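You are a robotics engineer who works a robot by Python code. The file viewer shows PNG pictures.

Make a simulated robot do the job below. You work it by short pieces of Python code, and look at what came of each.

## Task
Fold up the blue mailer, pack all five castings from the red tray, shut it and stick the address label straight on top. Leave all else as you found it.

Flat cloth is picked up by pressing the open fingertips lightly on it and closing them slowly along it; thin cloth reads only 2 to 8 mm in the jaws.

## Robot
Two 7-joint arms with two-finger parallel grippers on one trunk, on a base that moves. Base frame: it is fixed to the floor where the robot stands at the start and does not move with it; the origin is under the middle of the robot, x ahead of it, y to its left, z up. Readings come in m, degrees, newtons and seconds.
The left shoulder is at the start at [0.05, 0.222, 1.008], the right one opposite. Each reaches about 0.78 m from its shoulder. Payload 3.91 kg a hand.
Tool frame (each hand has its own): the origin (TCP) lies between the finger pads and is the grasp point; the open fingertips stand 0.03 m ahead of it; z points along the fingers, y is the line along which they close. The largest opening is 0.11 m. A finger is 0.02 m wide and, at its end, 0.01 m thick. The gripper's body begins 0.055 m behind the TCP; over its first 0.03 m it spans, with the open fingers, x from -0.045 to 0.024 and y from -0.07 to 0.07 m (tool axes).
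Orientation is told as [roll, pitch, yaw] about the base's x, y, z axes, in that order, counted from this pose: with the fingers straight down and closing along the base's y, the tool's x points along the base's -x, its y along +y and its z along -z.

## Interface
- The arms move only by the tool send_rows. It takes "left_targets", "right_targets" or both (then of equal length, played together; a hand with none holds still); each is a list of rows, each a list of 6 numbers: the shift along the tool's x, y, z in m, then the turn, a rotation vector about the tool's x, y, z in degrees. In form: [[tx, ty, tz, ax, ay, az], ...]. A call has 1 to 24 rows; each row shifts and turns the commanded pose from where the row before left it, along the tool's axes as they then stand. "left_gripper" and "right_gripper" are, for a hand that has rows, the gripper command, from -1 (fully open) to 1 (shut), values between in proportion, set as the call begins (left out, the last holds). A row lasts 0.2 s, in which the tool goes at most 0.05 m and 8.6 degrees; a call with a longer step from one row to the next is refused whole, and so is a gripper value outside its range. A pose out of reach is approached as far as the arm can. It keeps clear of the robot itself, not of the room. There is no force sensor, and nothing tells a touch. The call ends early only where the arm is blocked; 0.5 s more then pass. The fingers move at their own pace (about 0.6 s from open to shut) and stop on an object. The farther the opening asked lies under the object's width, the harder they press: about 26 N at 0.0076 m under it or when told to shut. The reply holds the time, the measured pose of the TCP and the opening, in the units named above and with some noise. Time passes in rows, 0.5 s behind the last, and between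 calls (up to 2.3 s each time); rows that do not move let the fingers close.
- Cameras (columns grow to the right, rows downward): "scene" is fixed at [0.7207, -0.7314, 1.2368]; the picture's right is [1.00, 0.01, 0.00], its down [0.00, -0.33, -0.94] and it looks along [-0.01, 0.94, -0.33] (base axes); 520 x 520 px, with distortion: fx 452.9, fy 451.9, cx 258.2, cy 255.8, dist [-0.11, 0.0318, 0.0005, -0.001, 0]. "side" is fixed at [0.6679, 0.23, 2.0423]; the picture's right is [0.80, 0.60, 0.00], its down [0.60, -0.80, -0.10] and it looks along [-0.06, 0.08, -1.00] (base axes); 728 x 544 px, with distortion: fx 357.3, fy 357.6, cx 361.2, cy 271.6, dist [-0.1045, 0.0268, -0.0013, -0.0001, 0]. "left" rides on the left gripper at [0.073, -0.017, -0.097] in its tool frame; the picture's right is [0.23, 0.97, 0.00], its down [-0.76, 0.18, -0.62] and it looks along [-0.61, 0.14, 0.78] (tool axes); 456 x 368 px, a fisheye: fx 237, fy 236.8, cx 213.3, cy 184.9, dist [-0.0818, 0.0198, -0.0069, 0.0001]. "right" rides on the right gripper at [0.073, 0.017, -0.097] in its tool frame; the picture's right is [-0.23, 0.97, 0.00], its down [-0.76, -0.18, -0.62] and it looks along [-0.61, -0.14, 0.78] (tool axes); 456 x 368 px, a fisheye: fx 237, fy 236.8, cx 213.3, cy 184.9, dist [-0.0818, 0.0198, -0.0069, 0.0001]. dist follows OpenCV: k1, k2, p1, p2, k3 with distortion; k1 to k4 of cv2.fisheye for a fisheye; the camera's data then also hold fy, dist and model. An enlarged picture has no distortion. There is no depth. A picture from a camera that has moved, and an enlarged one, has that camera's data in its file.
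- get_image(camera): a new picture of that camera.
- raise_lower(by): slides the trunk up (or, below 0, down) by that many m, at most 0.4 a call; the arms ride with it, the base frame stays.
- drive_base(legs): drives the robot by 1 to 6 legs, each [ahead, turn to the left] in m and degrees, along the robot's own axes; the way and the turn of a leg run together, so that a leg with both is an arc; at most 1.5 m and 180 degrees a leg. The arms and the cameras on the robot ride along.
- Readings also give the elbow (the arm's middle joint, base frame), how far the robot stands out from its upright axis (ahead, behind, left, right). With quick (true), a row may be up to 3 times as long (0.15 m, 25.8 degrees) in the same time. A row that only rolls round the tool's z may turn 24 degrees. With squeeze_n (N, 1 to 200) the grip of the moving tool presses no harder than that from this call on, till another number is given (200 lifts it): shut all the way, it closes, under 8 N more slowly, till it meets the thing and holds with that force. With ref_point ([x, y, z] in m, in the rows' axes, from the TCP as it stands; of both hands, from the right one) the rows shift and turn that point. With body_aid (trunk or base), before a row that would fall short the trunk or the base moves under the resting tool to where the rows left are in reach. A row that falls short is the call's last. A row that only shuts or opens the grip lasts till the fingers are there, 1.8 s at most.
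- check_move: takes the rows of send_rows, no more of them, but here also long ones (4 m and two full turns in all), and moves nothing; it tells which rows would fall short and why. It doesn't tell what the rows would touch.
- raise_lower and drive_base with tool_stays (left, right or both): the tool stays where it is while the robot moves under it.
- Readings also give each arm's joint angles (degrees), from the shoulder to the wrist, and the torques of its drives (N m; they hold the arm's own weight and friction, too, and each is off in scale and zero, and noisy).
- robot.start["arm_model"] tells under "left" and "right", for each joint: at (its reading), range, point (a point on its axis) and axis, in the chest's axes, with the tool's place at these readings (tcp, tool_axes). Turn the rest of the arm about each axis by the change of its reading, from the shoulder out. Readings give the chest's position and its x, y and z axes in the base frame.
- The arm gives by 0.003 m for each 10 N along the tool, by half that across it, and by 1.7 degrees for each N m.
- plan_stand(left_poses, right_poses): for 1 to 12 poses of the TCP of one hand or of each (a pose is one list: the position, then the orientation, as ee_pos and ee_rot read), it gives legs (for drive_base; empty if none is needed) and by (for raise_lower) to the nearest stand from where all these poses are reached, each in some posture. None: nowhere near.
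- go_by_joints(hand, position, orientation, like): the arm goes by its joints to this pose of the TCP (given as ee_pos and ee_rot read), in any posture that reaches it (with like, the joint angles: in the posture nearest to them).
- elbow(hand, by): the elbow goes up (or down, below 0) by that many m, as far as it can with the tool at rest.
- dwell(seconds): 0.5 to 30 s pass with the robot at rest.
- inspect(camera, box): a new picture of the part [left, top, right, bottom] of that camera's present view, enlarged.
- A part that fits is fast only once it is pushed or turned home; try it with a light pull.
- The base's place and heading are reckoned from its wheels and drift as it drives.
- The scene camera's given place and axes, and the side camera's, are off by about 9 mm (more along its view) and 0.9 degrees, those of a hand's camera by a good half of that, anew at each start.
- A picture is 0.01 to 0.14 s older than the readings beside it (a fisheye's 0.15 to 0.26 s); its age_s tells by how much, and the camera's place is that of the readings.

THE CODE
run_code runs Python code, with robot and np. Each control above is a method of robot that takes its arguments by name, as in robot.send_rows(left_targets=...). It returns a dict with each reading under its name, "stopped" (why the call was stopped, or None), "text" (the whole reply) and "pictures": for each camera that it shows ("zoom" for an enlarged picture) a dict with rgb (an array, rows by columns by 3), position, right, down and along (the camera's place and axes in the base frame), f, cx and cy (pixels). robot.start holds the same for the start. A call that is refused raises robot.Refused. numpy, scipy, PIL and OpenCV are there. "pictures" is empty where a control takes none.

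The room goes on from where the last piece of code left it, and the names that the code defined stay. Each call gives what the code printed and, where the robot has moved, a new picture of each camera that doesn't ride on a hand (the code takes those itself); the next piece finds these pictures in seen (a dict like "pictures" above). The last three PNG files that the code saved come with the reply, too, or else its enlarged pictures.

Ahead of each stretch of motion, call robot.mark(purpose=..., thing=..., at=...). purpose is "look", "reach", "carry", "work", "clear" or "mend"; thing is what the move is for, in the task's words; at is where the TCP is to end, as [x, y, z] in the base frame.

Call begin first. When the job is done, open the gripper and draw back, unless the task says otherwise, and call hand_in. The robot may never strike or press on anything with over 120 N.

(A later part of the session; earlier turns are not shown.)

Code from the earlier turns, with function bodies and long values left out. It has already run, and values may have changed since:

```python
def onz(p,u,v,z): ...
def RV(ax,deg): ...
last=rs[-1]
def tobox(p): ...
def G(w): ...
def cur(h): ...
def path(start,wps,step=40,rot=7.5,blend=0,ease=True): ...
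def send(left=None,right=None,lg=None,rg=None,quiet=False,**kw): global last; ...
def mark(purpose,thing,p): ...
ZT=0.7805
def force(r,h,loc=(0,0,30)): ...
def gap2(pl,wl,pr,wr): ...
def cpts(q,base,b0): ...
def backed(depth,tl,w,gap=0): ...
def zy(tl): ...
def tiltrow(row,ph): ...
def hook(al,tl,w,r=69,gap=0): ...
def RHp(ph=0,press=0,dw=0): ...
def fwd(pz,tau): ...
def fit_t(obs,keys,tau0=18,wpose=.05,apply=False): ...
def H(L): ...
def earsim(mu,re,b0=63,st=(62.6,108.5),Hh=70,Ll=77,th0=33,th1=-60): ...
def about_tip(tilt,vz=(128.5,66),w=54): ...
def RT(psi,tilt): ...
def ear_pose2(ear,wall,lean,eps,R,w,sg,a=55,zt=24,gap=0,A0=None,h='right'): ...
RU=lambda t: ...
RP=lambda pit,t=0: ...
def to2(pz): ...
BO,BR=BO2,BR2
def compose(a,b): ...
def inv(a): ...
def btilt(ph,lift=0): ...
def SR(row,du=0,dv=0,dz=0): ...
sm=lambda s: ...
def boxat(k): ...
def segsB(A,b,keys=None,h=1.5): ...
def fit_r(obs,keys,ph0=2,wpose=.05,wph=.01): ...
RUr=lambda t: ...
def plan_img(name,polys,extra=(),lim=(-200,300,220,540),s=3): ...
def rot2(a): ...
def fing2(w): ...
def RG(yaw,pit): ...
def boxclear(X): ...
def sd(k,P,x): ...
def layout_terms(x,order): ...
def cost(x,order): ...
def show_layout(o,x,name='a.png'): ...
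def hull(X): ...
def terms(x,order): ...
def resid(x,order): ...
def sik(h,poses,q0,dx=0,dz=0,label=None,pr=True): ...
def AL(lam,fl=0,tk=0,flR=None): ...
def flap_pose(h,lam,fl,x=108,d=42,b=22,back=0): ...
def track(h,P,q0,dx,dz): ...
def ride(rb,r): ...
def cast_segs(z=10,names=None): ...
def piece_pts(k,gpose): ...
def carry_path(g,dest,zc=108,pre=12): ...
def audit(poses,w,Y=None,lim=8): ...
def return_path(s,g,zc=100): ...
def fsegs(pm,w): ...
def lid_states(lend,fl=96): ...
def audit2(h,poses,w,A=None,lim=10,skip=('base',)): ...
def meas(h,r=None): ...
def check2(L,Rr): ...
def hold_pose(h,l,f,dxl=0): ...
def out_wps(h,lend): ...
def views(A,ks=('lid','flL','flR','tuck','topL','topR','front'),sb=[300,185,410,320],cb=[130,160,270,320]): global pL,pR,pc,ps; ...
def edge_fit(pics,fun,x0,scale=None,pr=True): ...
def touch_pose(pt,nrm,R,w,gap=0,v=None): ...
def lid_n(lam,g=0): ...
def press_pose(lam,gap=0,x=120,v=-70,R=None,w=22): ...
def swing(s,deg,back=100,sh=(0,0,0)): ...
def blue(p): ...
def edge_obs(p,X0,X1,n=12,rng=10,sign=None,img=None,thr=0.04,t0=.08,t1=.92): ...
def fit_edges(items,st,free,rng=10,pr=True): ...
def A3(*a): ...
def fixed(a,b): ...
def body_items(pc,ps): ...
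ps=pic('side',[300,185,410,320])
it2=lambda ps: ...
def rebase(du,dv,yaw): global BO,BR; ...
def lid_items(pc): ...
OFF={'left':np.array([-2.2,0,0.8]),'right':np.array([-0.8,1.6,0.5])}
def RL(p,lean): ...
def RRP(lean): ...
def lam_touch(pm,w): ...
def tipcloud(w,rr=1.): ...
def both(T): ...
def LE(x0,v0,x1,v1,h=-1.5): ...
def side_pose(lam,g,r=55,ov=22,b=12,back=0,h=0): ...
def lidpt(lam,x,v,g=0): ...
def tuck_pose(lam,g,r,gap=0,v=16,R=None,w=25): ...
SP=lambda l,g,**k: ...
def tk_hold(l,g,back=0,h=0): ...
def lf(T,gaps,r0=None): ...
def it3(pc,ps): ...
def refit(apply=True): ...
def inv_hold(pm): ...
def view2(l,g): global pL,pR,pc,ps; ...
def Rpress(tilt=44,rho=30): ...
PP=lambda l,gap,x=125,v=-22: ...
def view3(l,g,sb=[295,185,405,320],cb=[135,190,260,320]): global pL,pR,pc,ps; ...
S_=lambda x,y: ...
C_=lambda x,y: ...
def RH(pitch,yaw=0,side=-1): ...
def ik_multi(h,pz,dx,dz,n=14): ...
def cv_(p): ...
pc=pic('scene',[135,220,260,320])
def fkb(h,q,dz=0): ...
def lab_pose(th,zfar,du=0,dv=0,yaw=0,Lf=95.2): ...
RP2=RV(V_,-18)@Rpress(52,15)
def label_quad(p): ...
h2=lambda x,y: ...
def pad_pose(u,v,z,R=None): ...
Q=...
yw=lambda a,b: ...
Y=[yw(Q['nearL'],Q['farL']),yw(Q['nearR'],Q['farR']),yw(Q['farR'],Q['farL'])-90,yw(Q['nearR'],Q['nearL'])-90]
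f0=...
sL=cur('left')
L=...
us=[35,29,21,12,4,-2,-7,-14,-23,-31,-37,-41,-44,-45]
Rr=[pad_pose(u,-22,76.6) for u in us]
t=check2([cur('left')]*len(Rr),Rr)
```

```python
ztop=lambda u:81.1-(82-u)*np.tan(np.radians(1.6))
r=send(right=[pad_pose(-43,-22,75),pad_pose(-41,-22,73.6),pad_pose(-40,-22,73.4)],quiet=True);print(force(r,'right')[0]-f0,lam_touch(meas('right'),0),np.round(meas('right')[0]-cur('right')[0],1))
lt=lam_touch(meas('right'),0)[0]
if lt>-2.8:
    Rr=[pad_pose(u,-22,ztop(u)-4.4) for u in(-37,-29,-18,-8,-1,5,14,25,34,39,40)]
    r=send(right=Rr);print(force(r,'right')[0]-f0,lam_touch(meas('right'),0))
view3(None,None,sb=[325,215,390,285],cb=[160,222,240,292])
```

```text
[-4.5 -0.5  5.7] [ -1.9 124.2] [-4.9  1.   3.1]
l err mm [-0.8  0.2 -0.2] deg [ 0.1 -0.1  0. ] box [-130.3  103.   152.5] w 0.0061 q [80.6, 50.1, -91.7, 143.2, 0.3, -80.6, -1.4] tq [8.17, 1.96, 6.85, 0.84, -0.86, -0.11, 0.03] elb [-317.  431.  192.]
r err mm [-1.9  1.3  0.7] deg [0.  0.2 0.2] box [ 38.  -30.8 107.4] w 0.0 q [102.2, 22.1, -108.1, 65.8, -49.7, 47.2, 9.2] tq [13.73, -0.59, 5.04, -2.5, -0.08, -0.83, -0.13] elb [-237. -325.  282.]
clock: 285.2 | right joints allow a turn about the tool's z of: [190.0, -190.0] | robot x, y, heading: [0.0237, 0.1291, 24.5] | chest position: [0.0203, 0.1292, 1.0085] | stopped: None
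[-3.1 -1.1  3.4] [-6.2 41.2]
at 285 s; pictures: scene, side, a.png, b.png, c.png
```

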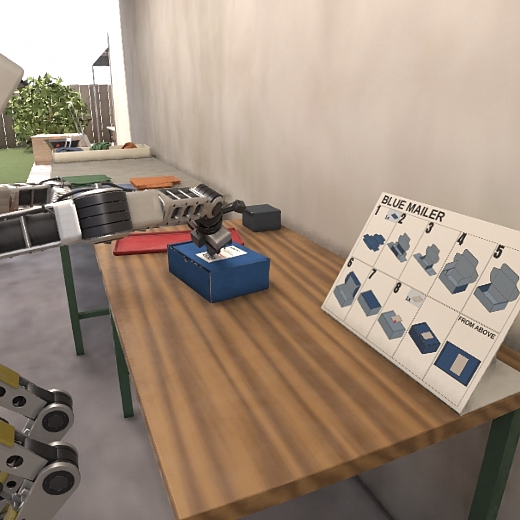

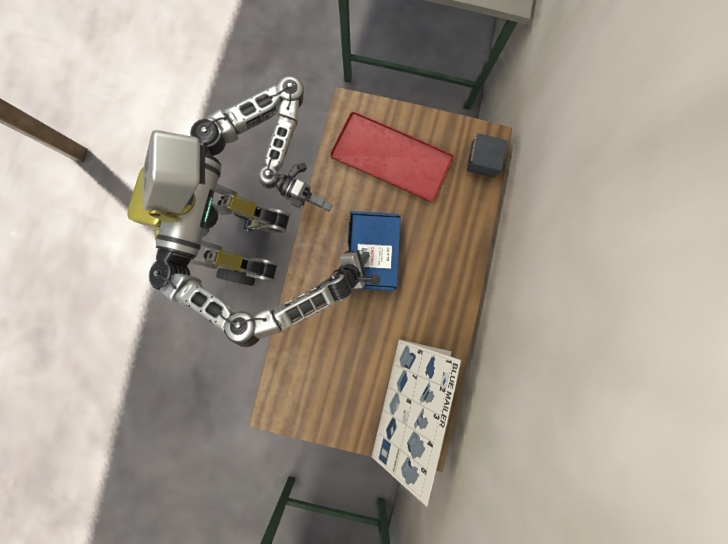

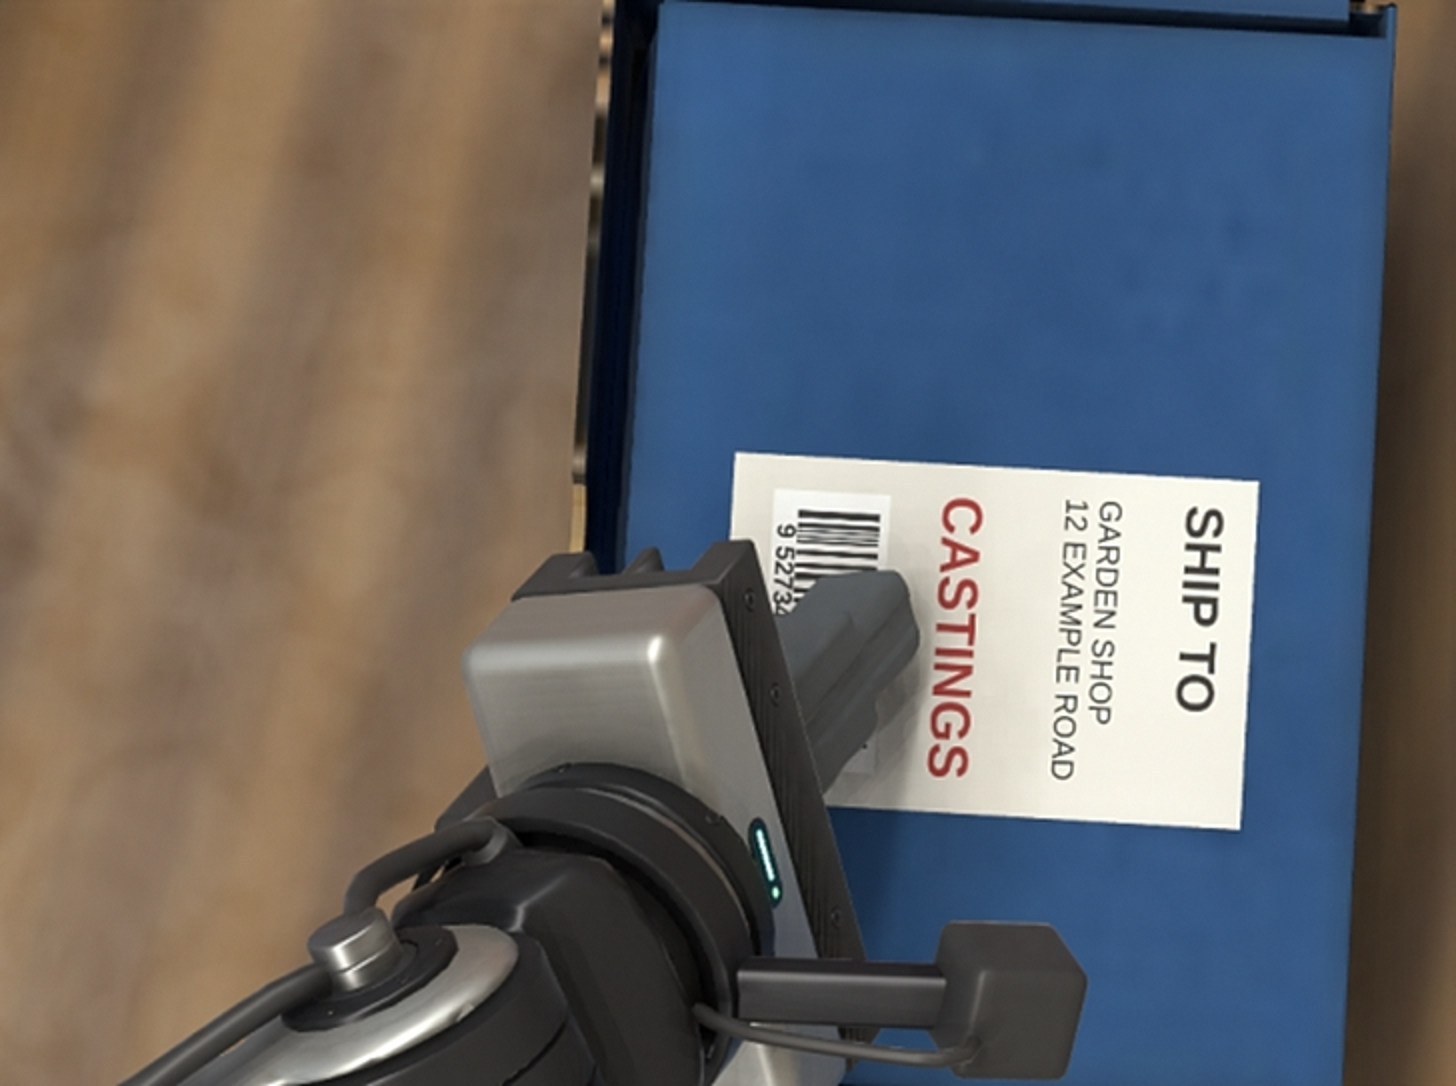

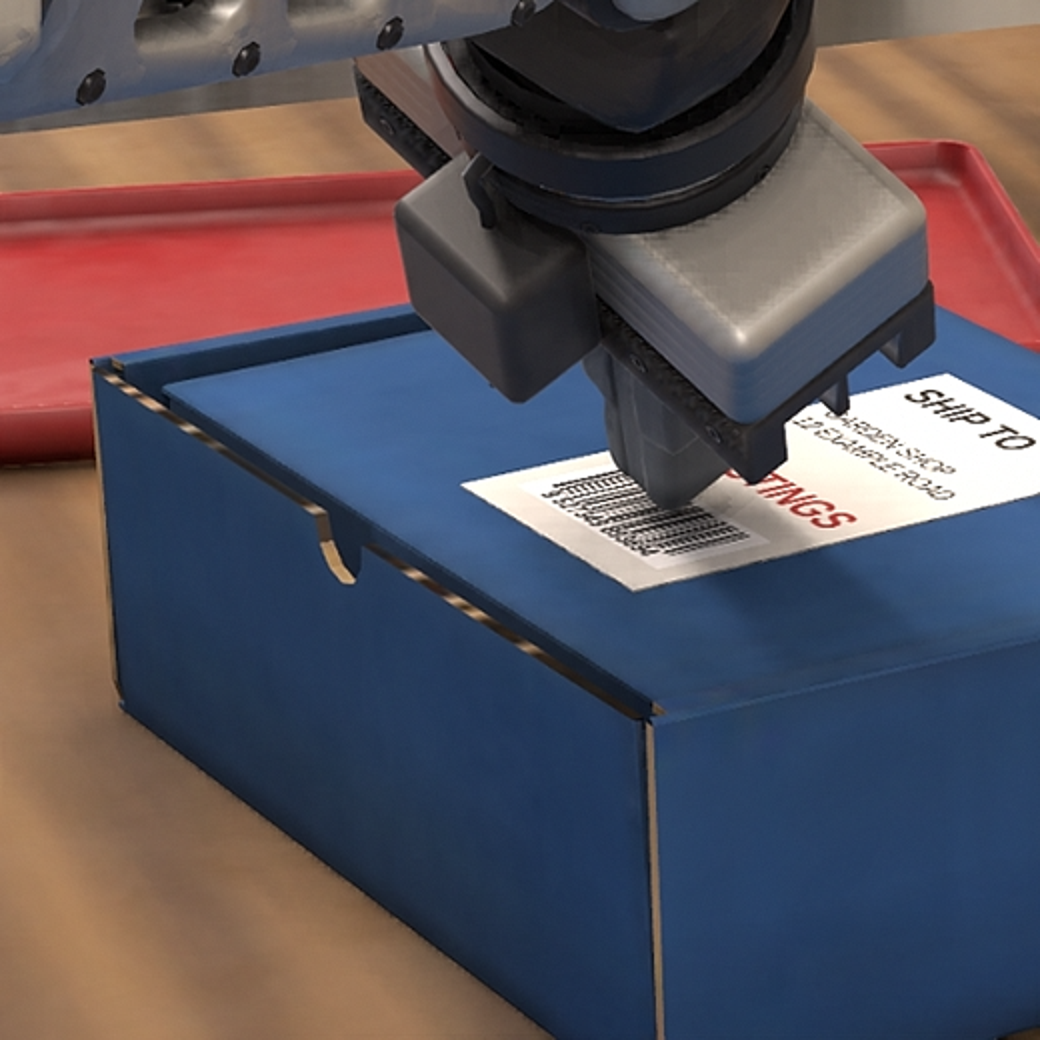

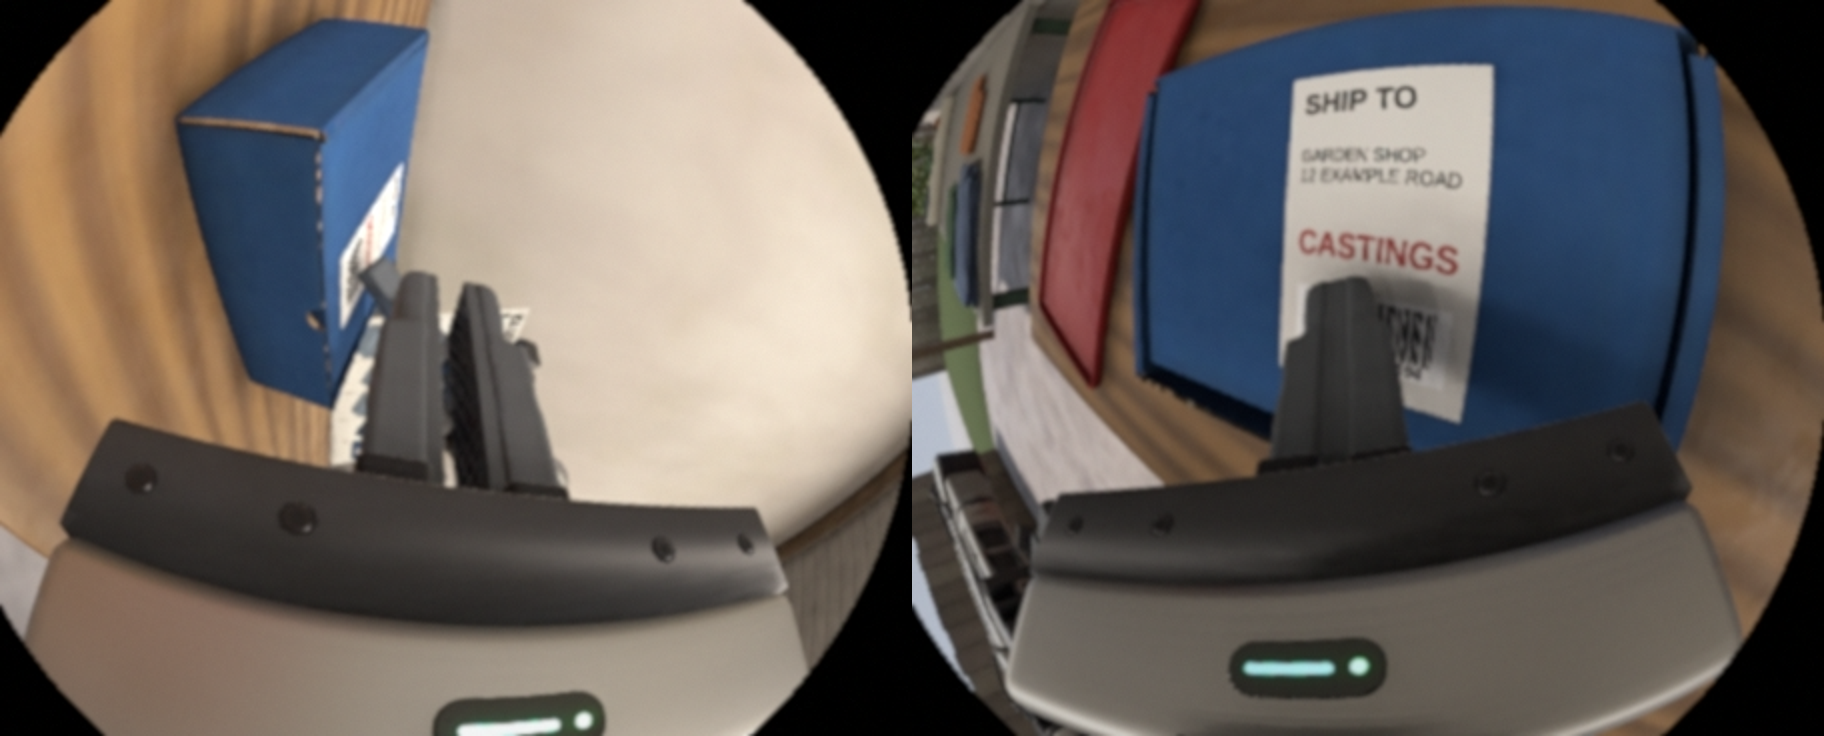

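```python
import inspect as _i
print(cur('right')); print(meas('right')); print(cur('left'))
print(RP2)
view3(None,None,sb=[345,205,410,295],cb=[160,235,275,310])
```

```text
(array([ 39.8937, -32.1682, 106.6814]), array([[ 0.8694,  0.4299,  0.2435],
       [ 0.204 , -0.7612,  0.6157],
       [ 0.45  , -0.4856, -0.7494]]))
(array([ 38.0102, -30.8435, 107.4   ]), array([[ 0.8701,  0.4307,  0.2398],
       [ 0.2062, -0.7598,  0.6166],
       [ 0.4478, -0.487 , -0.7499]]))
(array([-129.5348,  102.8586,  152.7243]), array([[ 0.213 ,  0.1864,  0.9591],
       [ 0.977 , -0.0406, -0.2091],
       [-0.    ,  0.9816, -0.1908]]))
[[ 0.8694  0.4299  0.2435]
 [ 0.204  -0.7612  0.6157]
 [ 0.45   -0.4856 -0.7494]]
at 285 s; pictures: a.png, b.png, c.png
```

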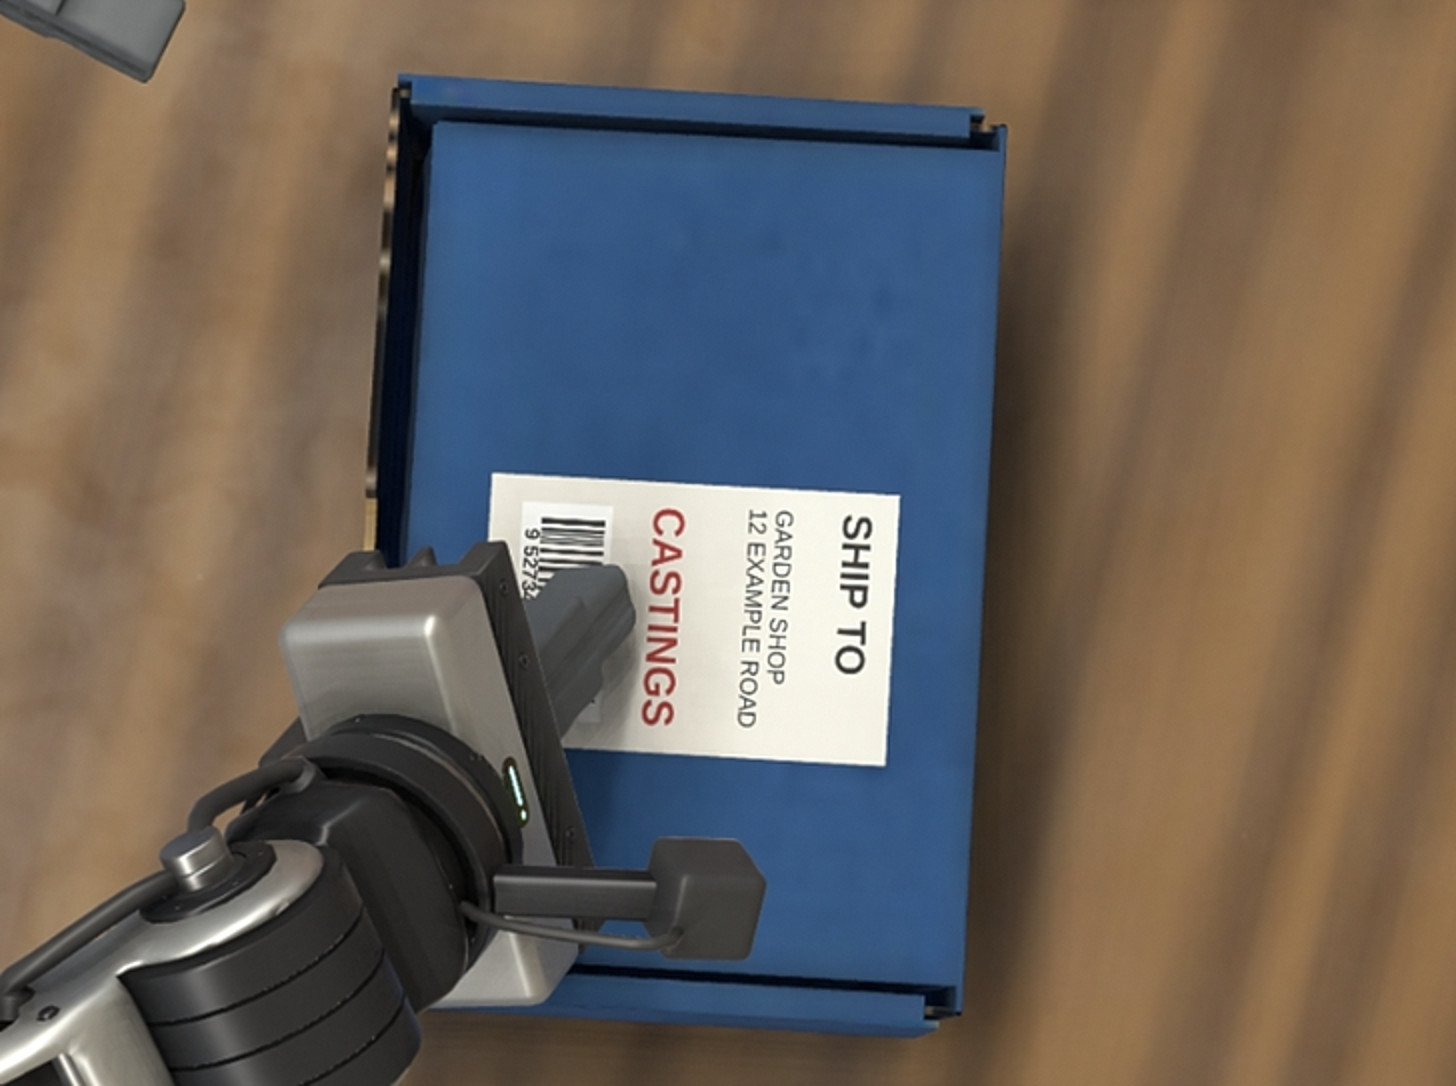

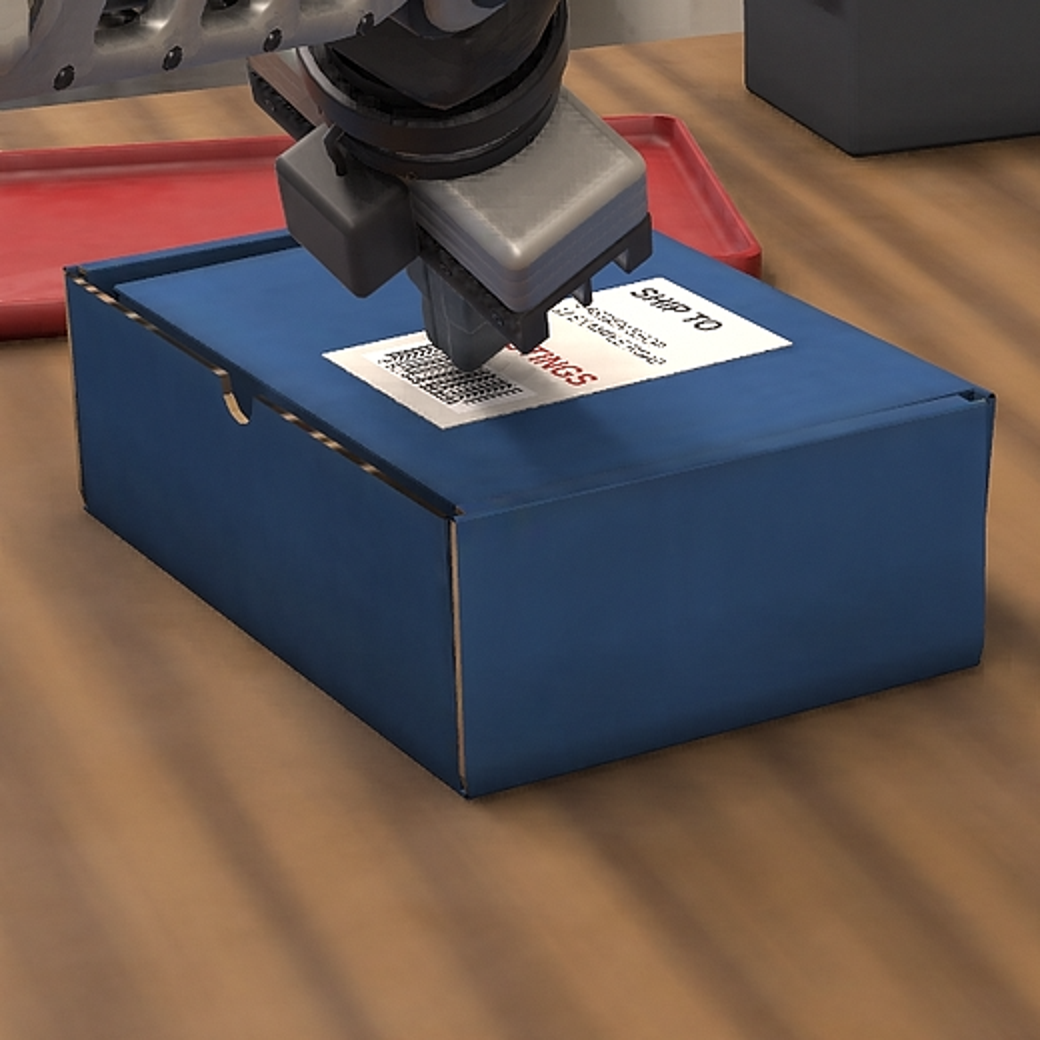

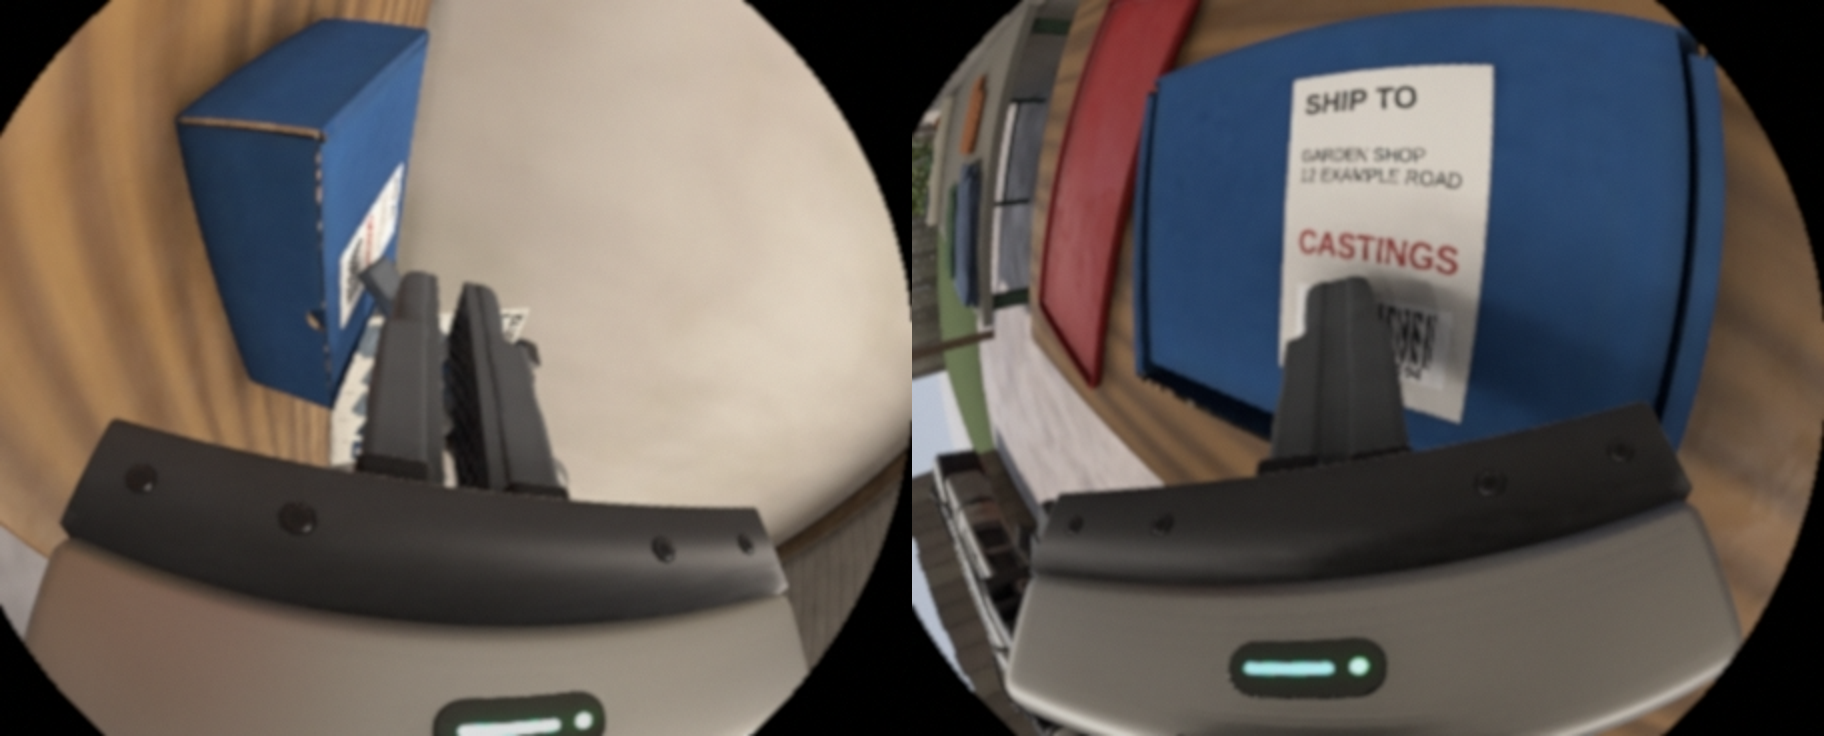

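```python
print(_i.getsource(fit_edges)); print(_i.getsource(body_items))
r_=fit_edges(body_items(pc,ps),dict(du=65,dv=0,yaw=11),['du','dv','yaw'],12)
print(r_)
for nm,px in dict(FL=(400,76),FR_lid=(435,123),BL=(1006,126),BR=(961,1012),wallBL=(984,109),wallBR=(926,1036),lab1=(492,473),lab2=(899,495),lab3=(885,766)).items():
    print(nm,onz(ps,px,81))
print(force(last,'right'),f0)
```

```text
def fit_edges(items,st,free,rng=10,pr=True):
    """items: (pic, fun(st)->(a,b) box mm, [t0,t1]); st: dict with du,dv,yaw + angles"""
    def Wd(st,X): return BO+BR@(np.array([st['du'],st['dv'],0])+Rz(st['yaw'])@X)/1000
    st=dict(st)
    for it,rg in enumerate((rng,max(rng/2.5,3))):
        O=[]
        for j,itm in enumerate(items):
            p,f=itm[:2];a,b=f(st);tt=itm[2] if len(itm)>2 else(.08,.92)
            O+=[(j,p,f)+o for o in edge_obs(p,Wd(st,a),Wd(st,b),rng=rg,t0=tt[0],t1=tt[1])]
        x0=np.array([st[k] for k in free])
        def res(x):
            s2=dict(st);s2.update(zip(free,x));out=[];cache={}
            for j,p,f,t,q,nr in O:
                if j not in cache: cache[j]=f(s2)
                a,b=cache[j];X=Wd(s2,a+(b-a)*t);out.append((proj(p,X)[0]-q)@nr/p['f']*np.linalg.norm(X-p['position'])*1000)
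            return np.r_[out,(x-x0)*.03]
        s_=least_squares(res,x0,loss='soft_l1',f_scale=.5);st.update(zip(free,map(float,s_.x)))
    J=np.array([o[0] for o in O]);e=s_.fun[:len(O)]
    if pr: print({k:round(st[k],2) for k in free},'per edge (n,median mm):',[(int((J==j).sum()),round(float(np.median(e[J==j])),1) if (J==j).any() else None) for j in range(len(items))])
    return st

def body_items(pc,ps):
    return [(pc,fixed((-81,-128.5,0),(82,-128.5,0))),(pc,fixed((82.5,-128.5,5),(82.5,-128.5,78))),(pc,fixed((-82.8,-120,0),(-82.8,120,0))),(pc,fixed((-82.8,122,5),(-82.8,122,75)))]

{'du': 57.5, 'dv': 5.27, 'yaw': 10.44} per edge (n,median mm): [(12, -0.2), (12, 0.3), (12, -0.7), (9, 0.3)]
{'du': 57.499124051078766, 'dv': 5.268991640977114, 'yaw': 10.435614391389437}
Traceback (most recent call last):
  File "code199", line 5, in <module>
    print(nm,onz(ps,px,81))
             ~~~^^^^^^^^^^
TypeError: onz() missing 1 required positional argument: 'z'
at 285 s; pictures: none, as the robot has not moved
```

```python
oldBO,oldBR=BO.copy(),BR.copy()
rebase(r_['du']-1.25,r_['dv'],r_['yaw'])
print(cur('right'),meas('right'))
for nm,px in dict(FL=(400,76),FL_lid=(435,123),BL=(1006,126),BR=(961,1012),wallBL=(984,109),wallBR=(926,1036),lab1=(492,473),lab2=(899,495),lab3=(885,766),frontwall=(372,480),lidfront=(412,480)).items():
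    print(nm,np.round(onz(ps,px[0],px[1],81),1))
print(force(last,'right'),f0)
```

```text
(array([-22.8659, -33.8554, 106.6814]), array([[ 0.892 ,  0.2849,  0.351 ],
       [ 0.0431, -0.8264,  0.5614],
       [ 0.45  , -0.4856, -0.7494]])) (array([-24.4783, -32.2116, 107.4   ]), array([[ 0.893 ,  0.2859,  0.3475],
       [ 0.0452, -0.8253,  0.5629],
       [ 0.4478, -0.487 , -0.7499]]))
FL [  8.6 -18.5  81. ]
FL_lid [  6.5 -17.9  81. ]
BL [-10.6 -30.7  81. ]
BR [-28.1  -3.4  81. ]
wallBL [ -9.5 -30.8  81. ]
wallBR [-27.6  -1.9  81. ]
lab1 [-3.1 -8.7 81. ]
lab2 [-15.5 -17.1  81. ]
lab3 [-20.8  -8.8  81. ]
frontwall [ 0.3 -5.8 81. ]
lidfront [-0.9 -6.7 81. ]
(array([-4.2, -1.7,  4.9]), array([-0.35,  0.23,  0.66,  0.23, -0.05, -0.  ,  0.1 ])) [-0.7 -1.3  1.5]
at 285 s; pictures: none, as the robot has not moved
```

```python
for nm,px in dict(FL=(400,76),FL_lid=(435,123),BL=(1006,126),BR=(961,1012),wallBL=(984,109),wallBR=(926,1036),lab1=(492,473),lab2=(899,495),lab3=(885,766),frontwall=(367,480),lidfront=(412,480)).items():
    print(nm,np.round(tobox(onz(ps,px[0],px[1],ZT+.081)),1))
print(force(last,'right'),f0)
```

```text
FL [ 34.5 113.5  81. ]
FL_lid [55.2 87.7 81. ]
BL [374.3 101.6  81. ]
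BR [ 358.1 -384.7   81. ]
wallBL [361.9 110.6  81. ]
wallBR [ 339.5 -398.2   81. ]
lab1 [  94.7 -106.7   81. ]
lab2 [ 318.9 -107.9   81. ]
lab3 [ 314.4 -255.8   81. ]
frontwall [  26.1 -113.9   81. ]
lidfront [  50.8 -112.7   81. ]
(array([-4.2, -1.7,  4.9]), array([-0.35,  0.23,  0.66,  0.23, -0.05, -0.  ,  0.1 ])) [-0.7 -1.3  1.5]
at 285 s; pictures: none, as the robot has not moved
```

```python
print(ps['rgb'].shape)
k=ps['rgb'].shape[1]/1456
for nm,px in dict(FL=(400,76),FL_lid=(435,123),BL=(1006,126),BR=(961,1012),wallBL=(984,109),wallBR=(926,1036),lab1=(492,473),lab2=(899,495),lab3=(885,766),frontwall=(367,480),lidfront=(412,480)).items():
    print(nm,np.round(tobox(onz(ps,px[0]*k,px[1]*k,ZT+.081)),1))
```

```text
(543, 728, 3)
FL [-78.6 129.7  81. ]
FL_lid [-68.1 116.7  81. ]
BL [ 91.9 123.7  81. ]
BR [  89.1 -125.2   81. ]
wallBL [ 85.5 128.3  81. ]
wallBR [  79.7 -132.3   81. ]
lab1 [-47.2  18.3  81. ]
lab2 [66.2 17.7 81. ]
lab3 [ 65.4 -58.2  81. ]
frontwall [-81.9  14.7  81. ]
lidfront [-69.4  15.3  81. ]
at 285 s; pictures: none, as the robot has not moved
```

```python
p0,R0=cur('right')
p1=p0+np.array([-10.5,0,0.3])
mark('mend','lid of the blue mailer',p1)
seq=path((p0,R0),[(p1,R0,4)])
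r=send(right=seq)
print(meas('right'),force(r,'right'))
view3(None,None,sb=[345,205,410,295],cb=[160,235,275,310])
```

```text
l err mm [-0.3  0.3 -0.5] deg [ 0.1 -0.1  0. ] box [-165.3  129.9  152.2] w 0.0061 q [80.6, 50.1, -91.7, 143.2, 0.2, -80.6, -1.4] tq [7.98, 1.64, 6.79, 0.8, -0.87, -0.13, 0.02] elb [-290.  486.  192.]
r err mm [-1.8  1.1  1.8] deg [-0.  -0.4 -0.3] box [-35.2 -32.8 108.8] w 0.0 q [103.1, 23.9, -108.9, 69.6, -50.8, 45.3, 11.0] tq [13.26, -0.84, 4.33, -0.03, 0.31, 0.25, 0.03] elb [-353. -280.  284.]
clock: 286.2 | right joints allow a turn about the tool's z of: [190.0, -190.0] | robot x, y, heading: [0.0237, 0.129, 24.5] | chest position: [0.0207, 0.1294, 1.0086] | stopped: None
(array([-35.165 , -32.7532, 108.8   ]), array([[ 0.8894,  0.2838,  0.3585],
       [ 0.0388, -0.828 ,  0.5593],
       [ 0.4555, -0.4835, -0.7474]])) (array([ 2.3, -1.1,  4.4]), array([-0.73,  0.04,  1.23, -0.51, -0.04,  0.06, -0.06]))
at 286 s; pictures: scene, side, a.png, b.png, c.png
```

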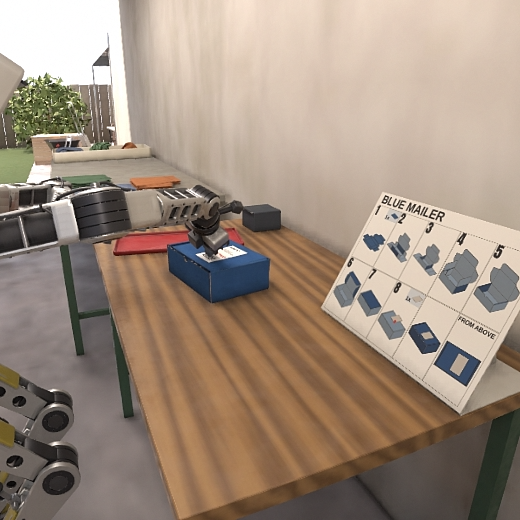

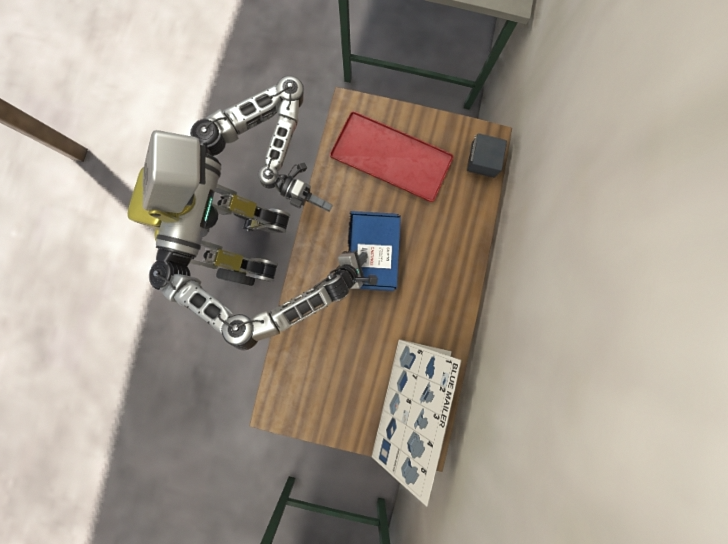

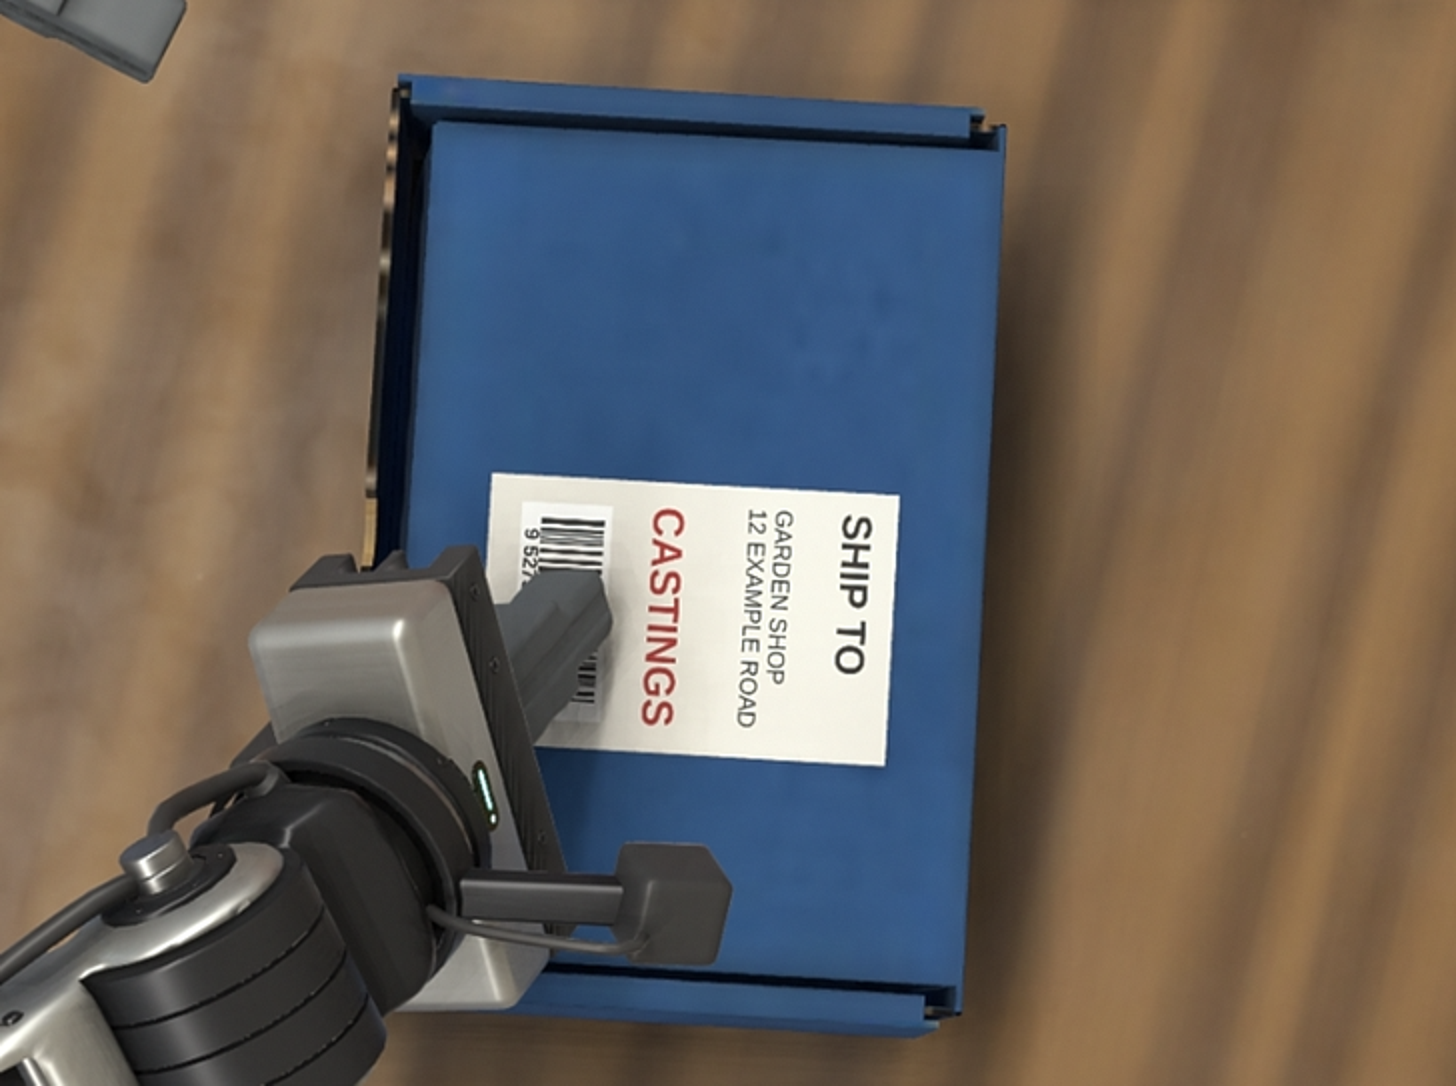

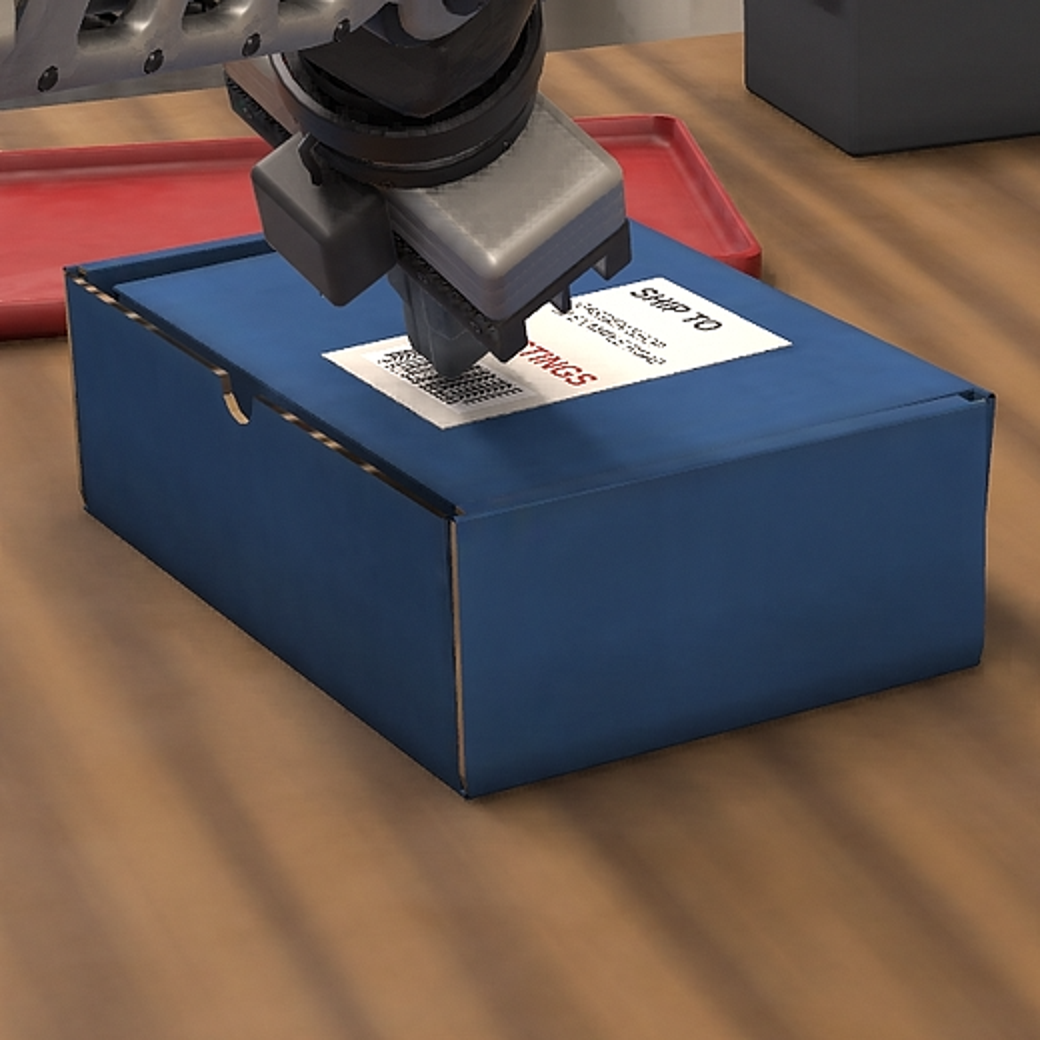

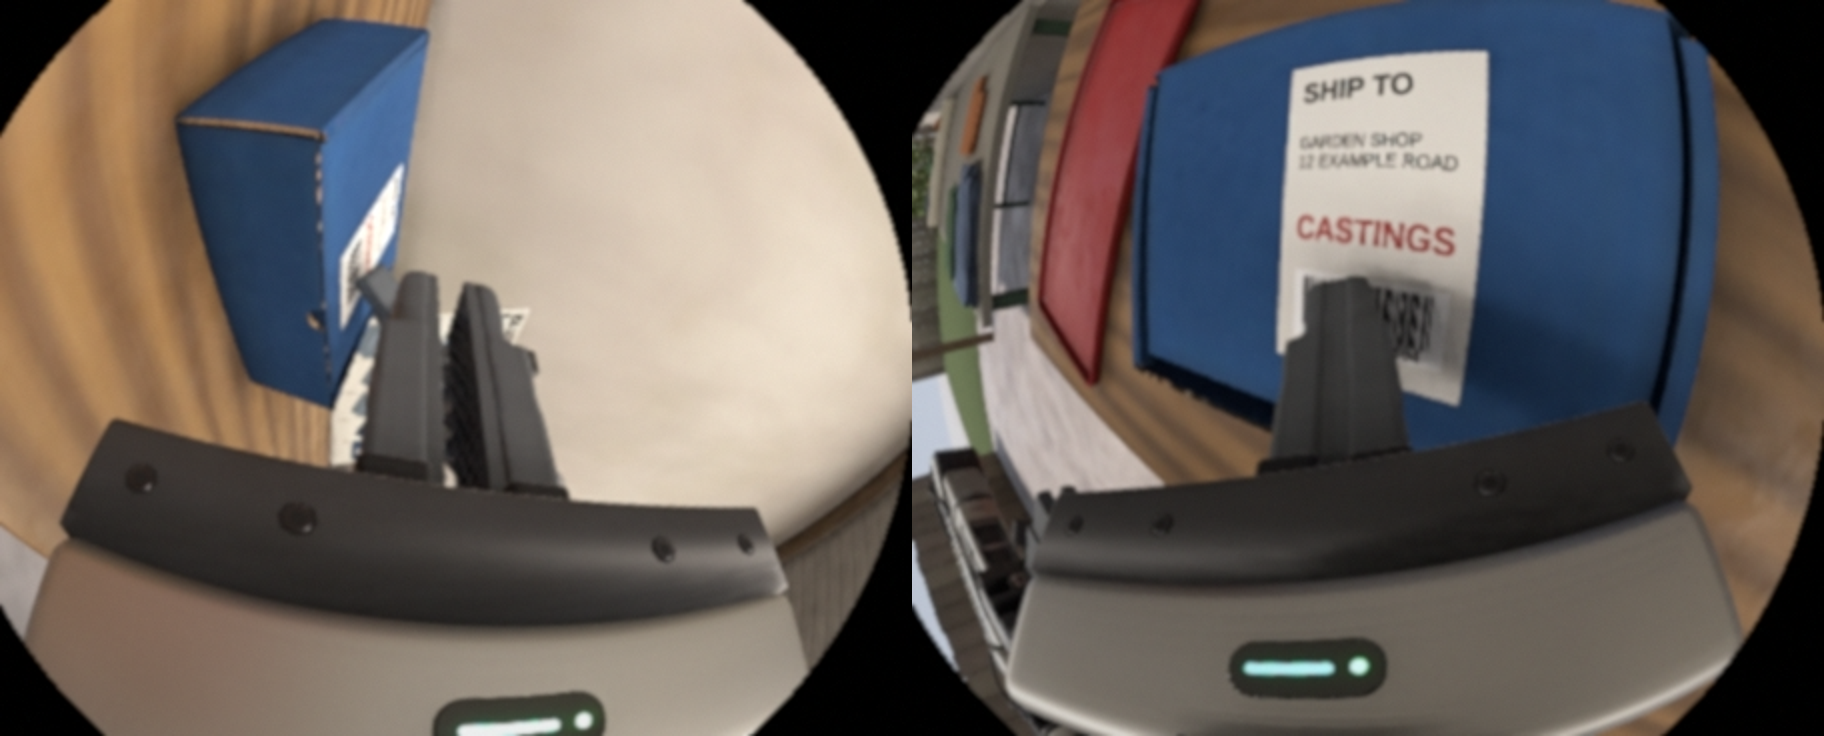

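```python
p0,R0=cur('right')
pa=p0+np.array([0,0,-2.2]);p1=pa+np.array([-10,0,0])
mark('mend','lid of the blue mailer',p1)
seq=[(p0+np.array([0,0,-1.3]),R0),(pa+np.array([-0.7,0,0]),R0),(pa+np.array([-3.5,0,0]),R0),(pa+np.array([-7,0,0]),R0),(p1,R0)]
r=send(right=seq)
print(meas('right')[0],force(r,'right'))
view3(None,None,sb=[345,205,410,295],cb=[160,235,275,310])
```

```text
l err mm [-0.3  0.4 -0.6] deg [ 0.1 -0.1  0. ] box [-165.4  130.   152.1] w 0.0061 q [80.6, 50.1, -91.7, 143.2, 0.2, -80.6, -1.4] tq [8.22, 1.55, 6.87, 0.87, -0.84, -0.13, 0.02] elb [-290.  486.  192.]
r err mm [0.  0.7 3.7] deg [ 0.1 -0.7 -0.3] box [-43.4 -33.2 108.5] w 0.0 q [104.1, 25.6, -109.8, 73.4, -51.9, 43.5, 12.9] tq [11.57, -0.97, 3.57, 0.67, 0.36, 0.83, 0.02] elb [-359. -288.  288.]
clock: 287.6 | right joints allow a turn about the tool's z of: [190.0, -190.0] | robot x, y, heading: [0.0237, 0.129, 24.5] | chest position: [0.0206, 0.1295, 1.0086] | stopped: None
[-43.3539 -33.1917 108.5   ] (array([ 4.3, -0.9,  6.3]), array([-0.59, -0.07,  1.15, -0.41, -0.08,  0.07, -0.05]))
at 288 s; pictures: scene, side, a.png, b.png, c.png
```

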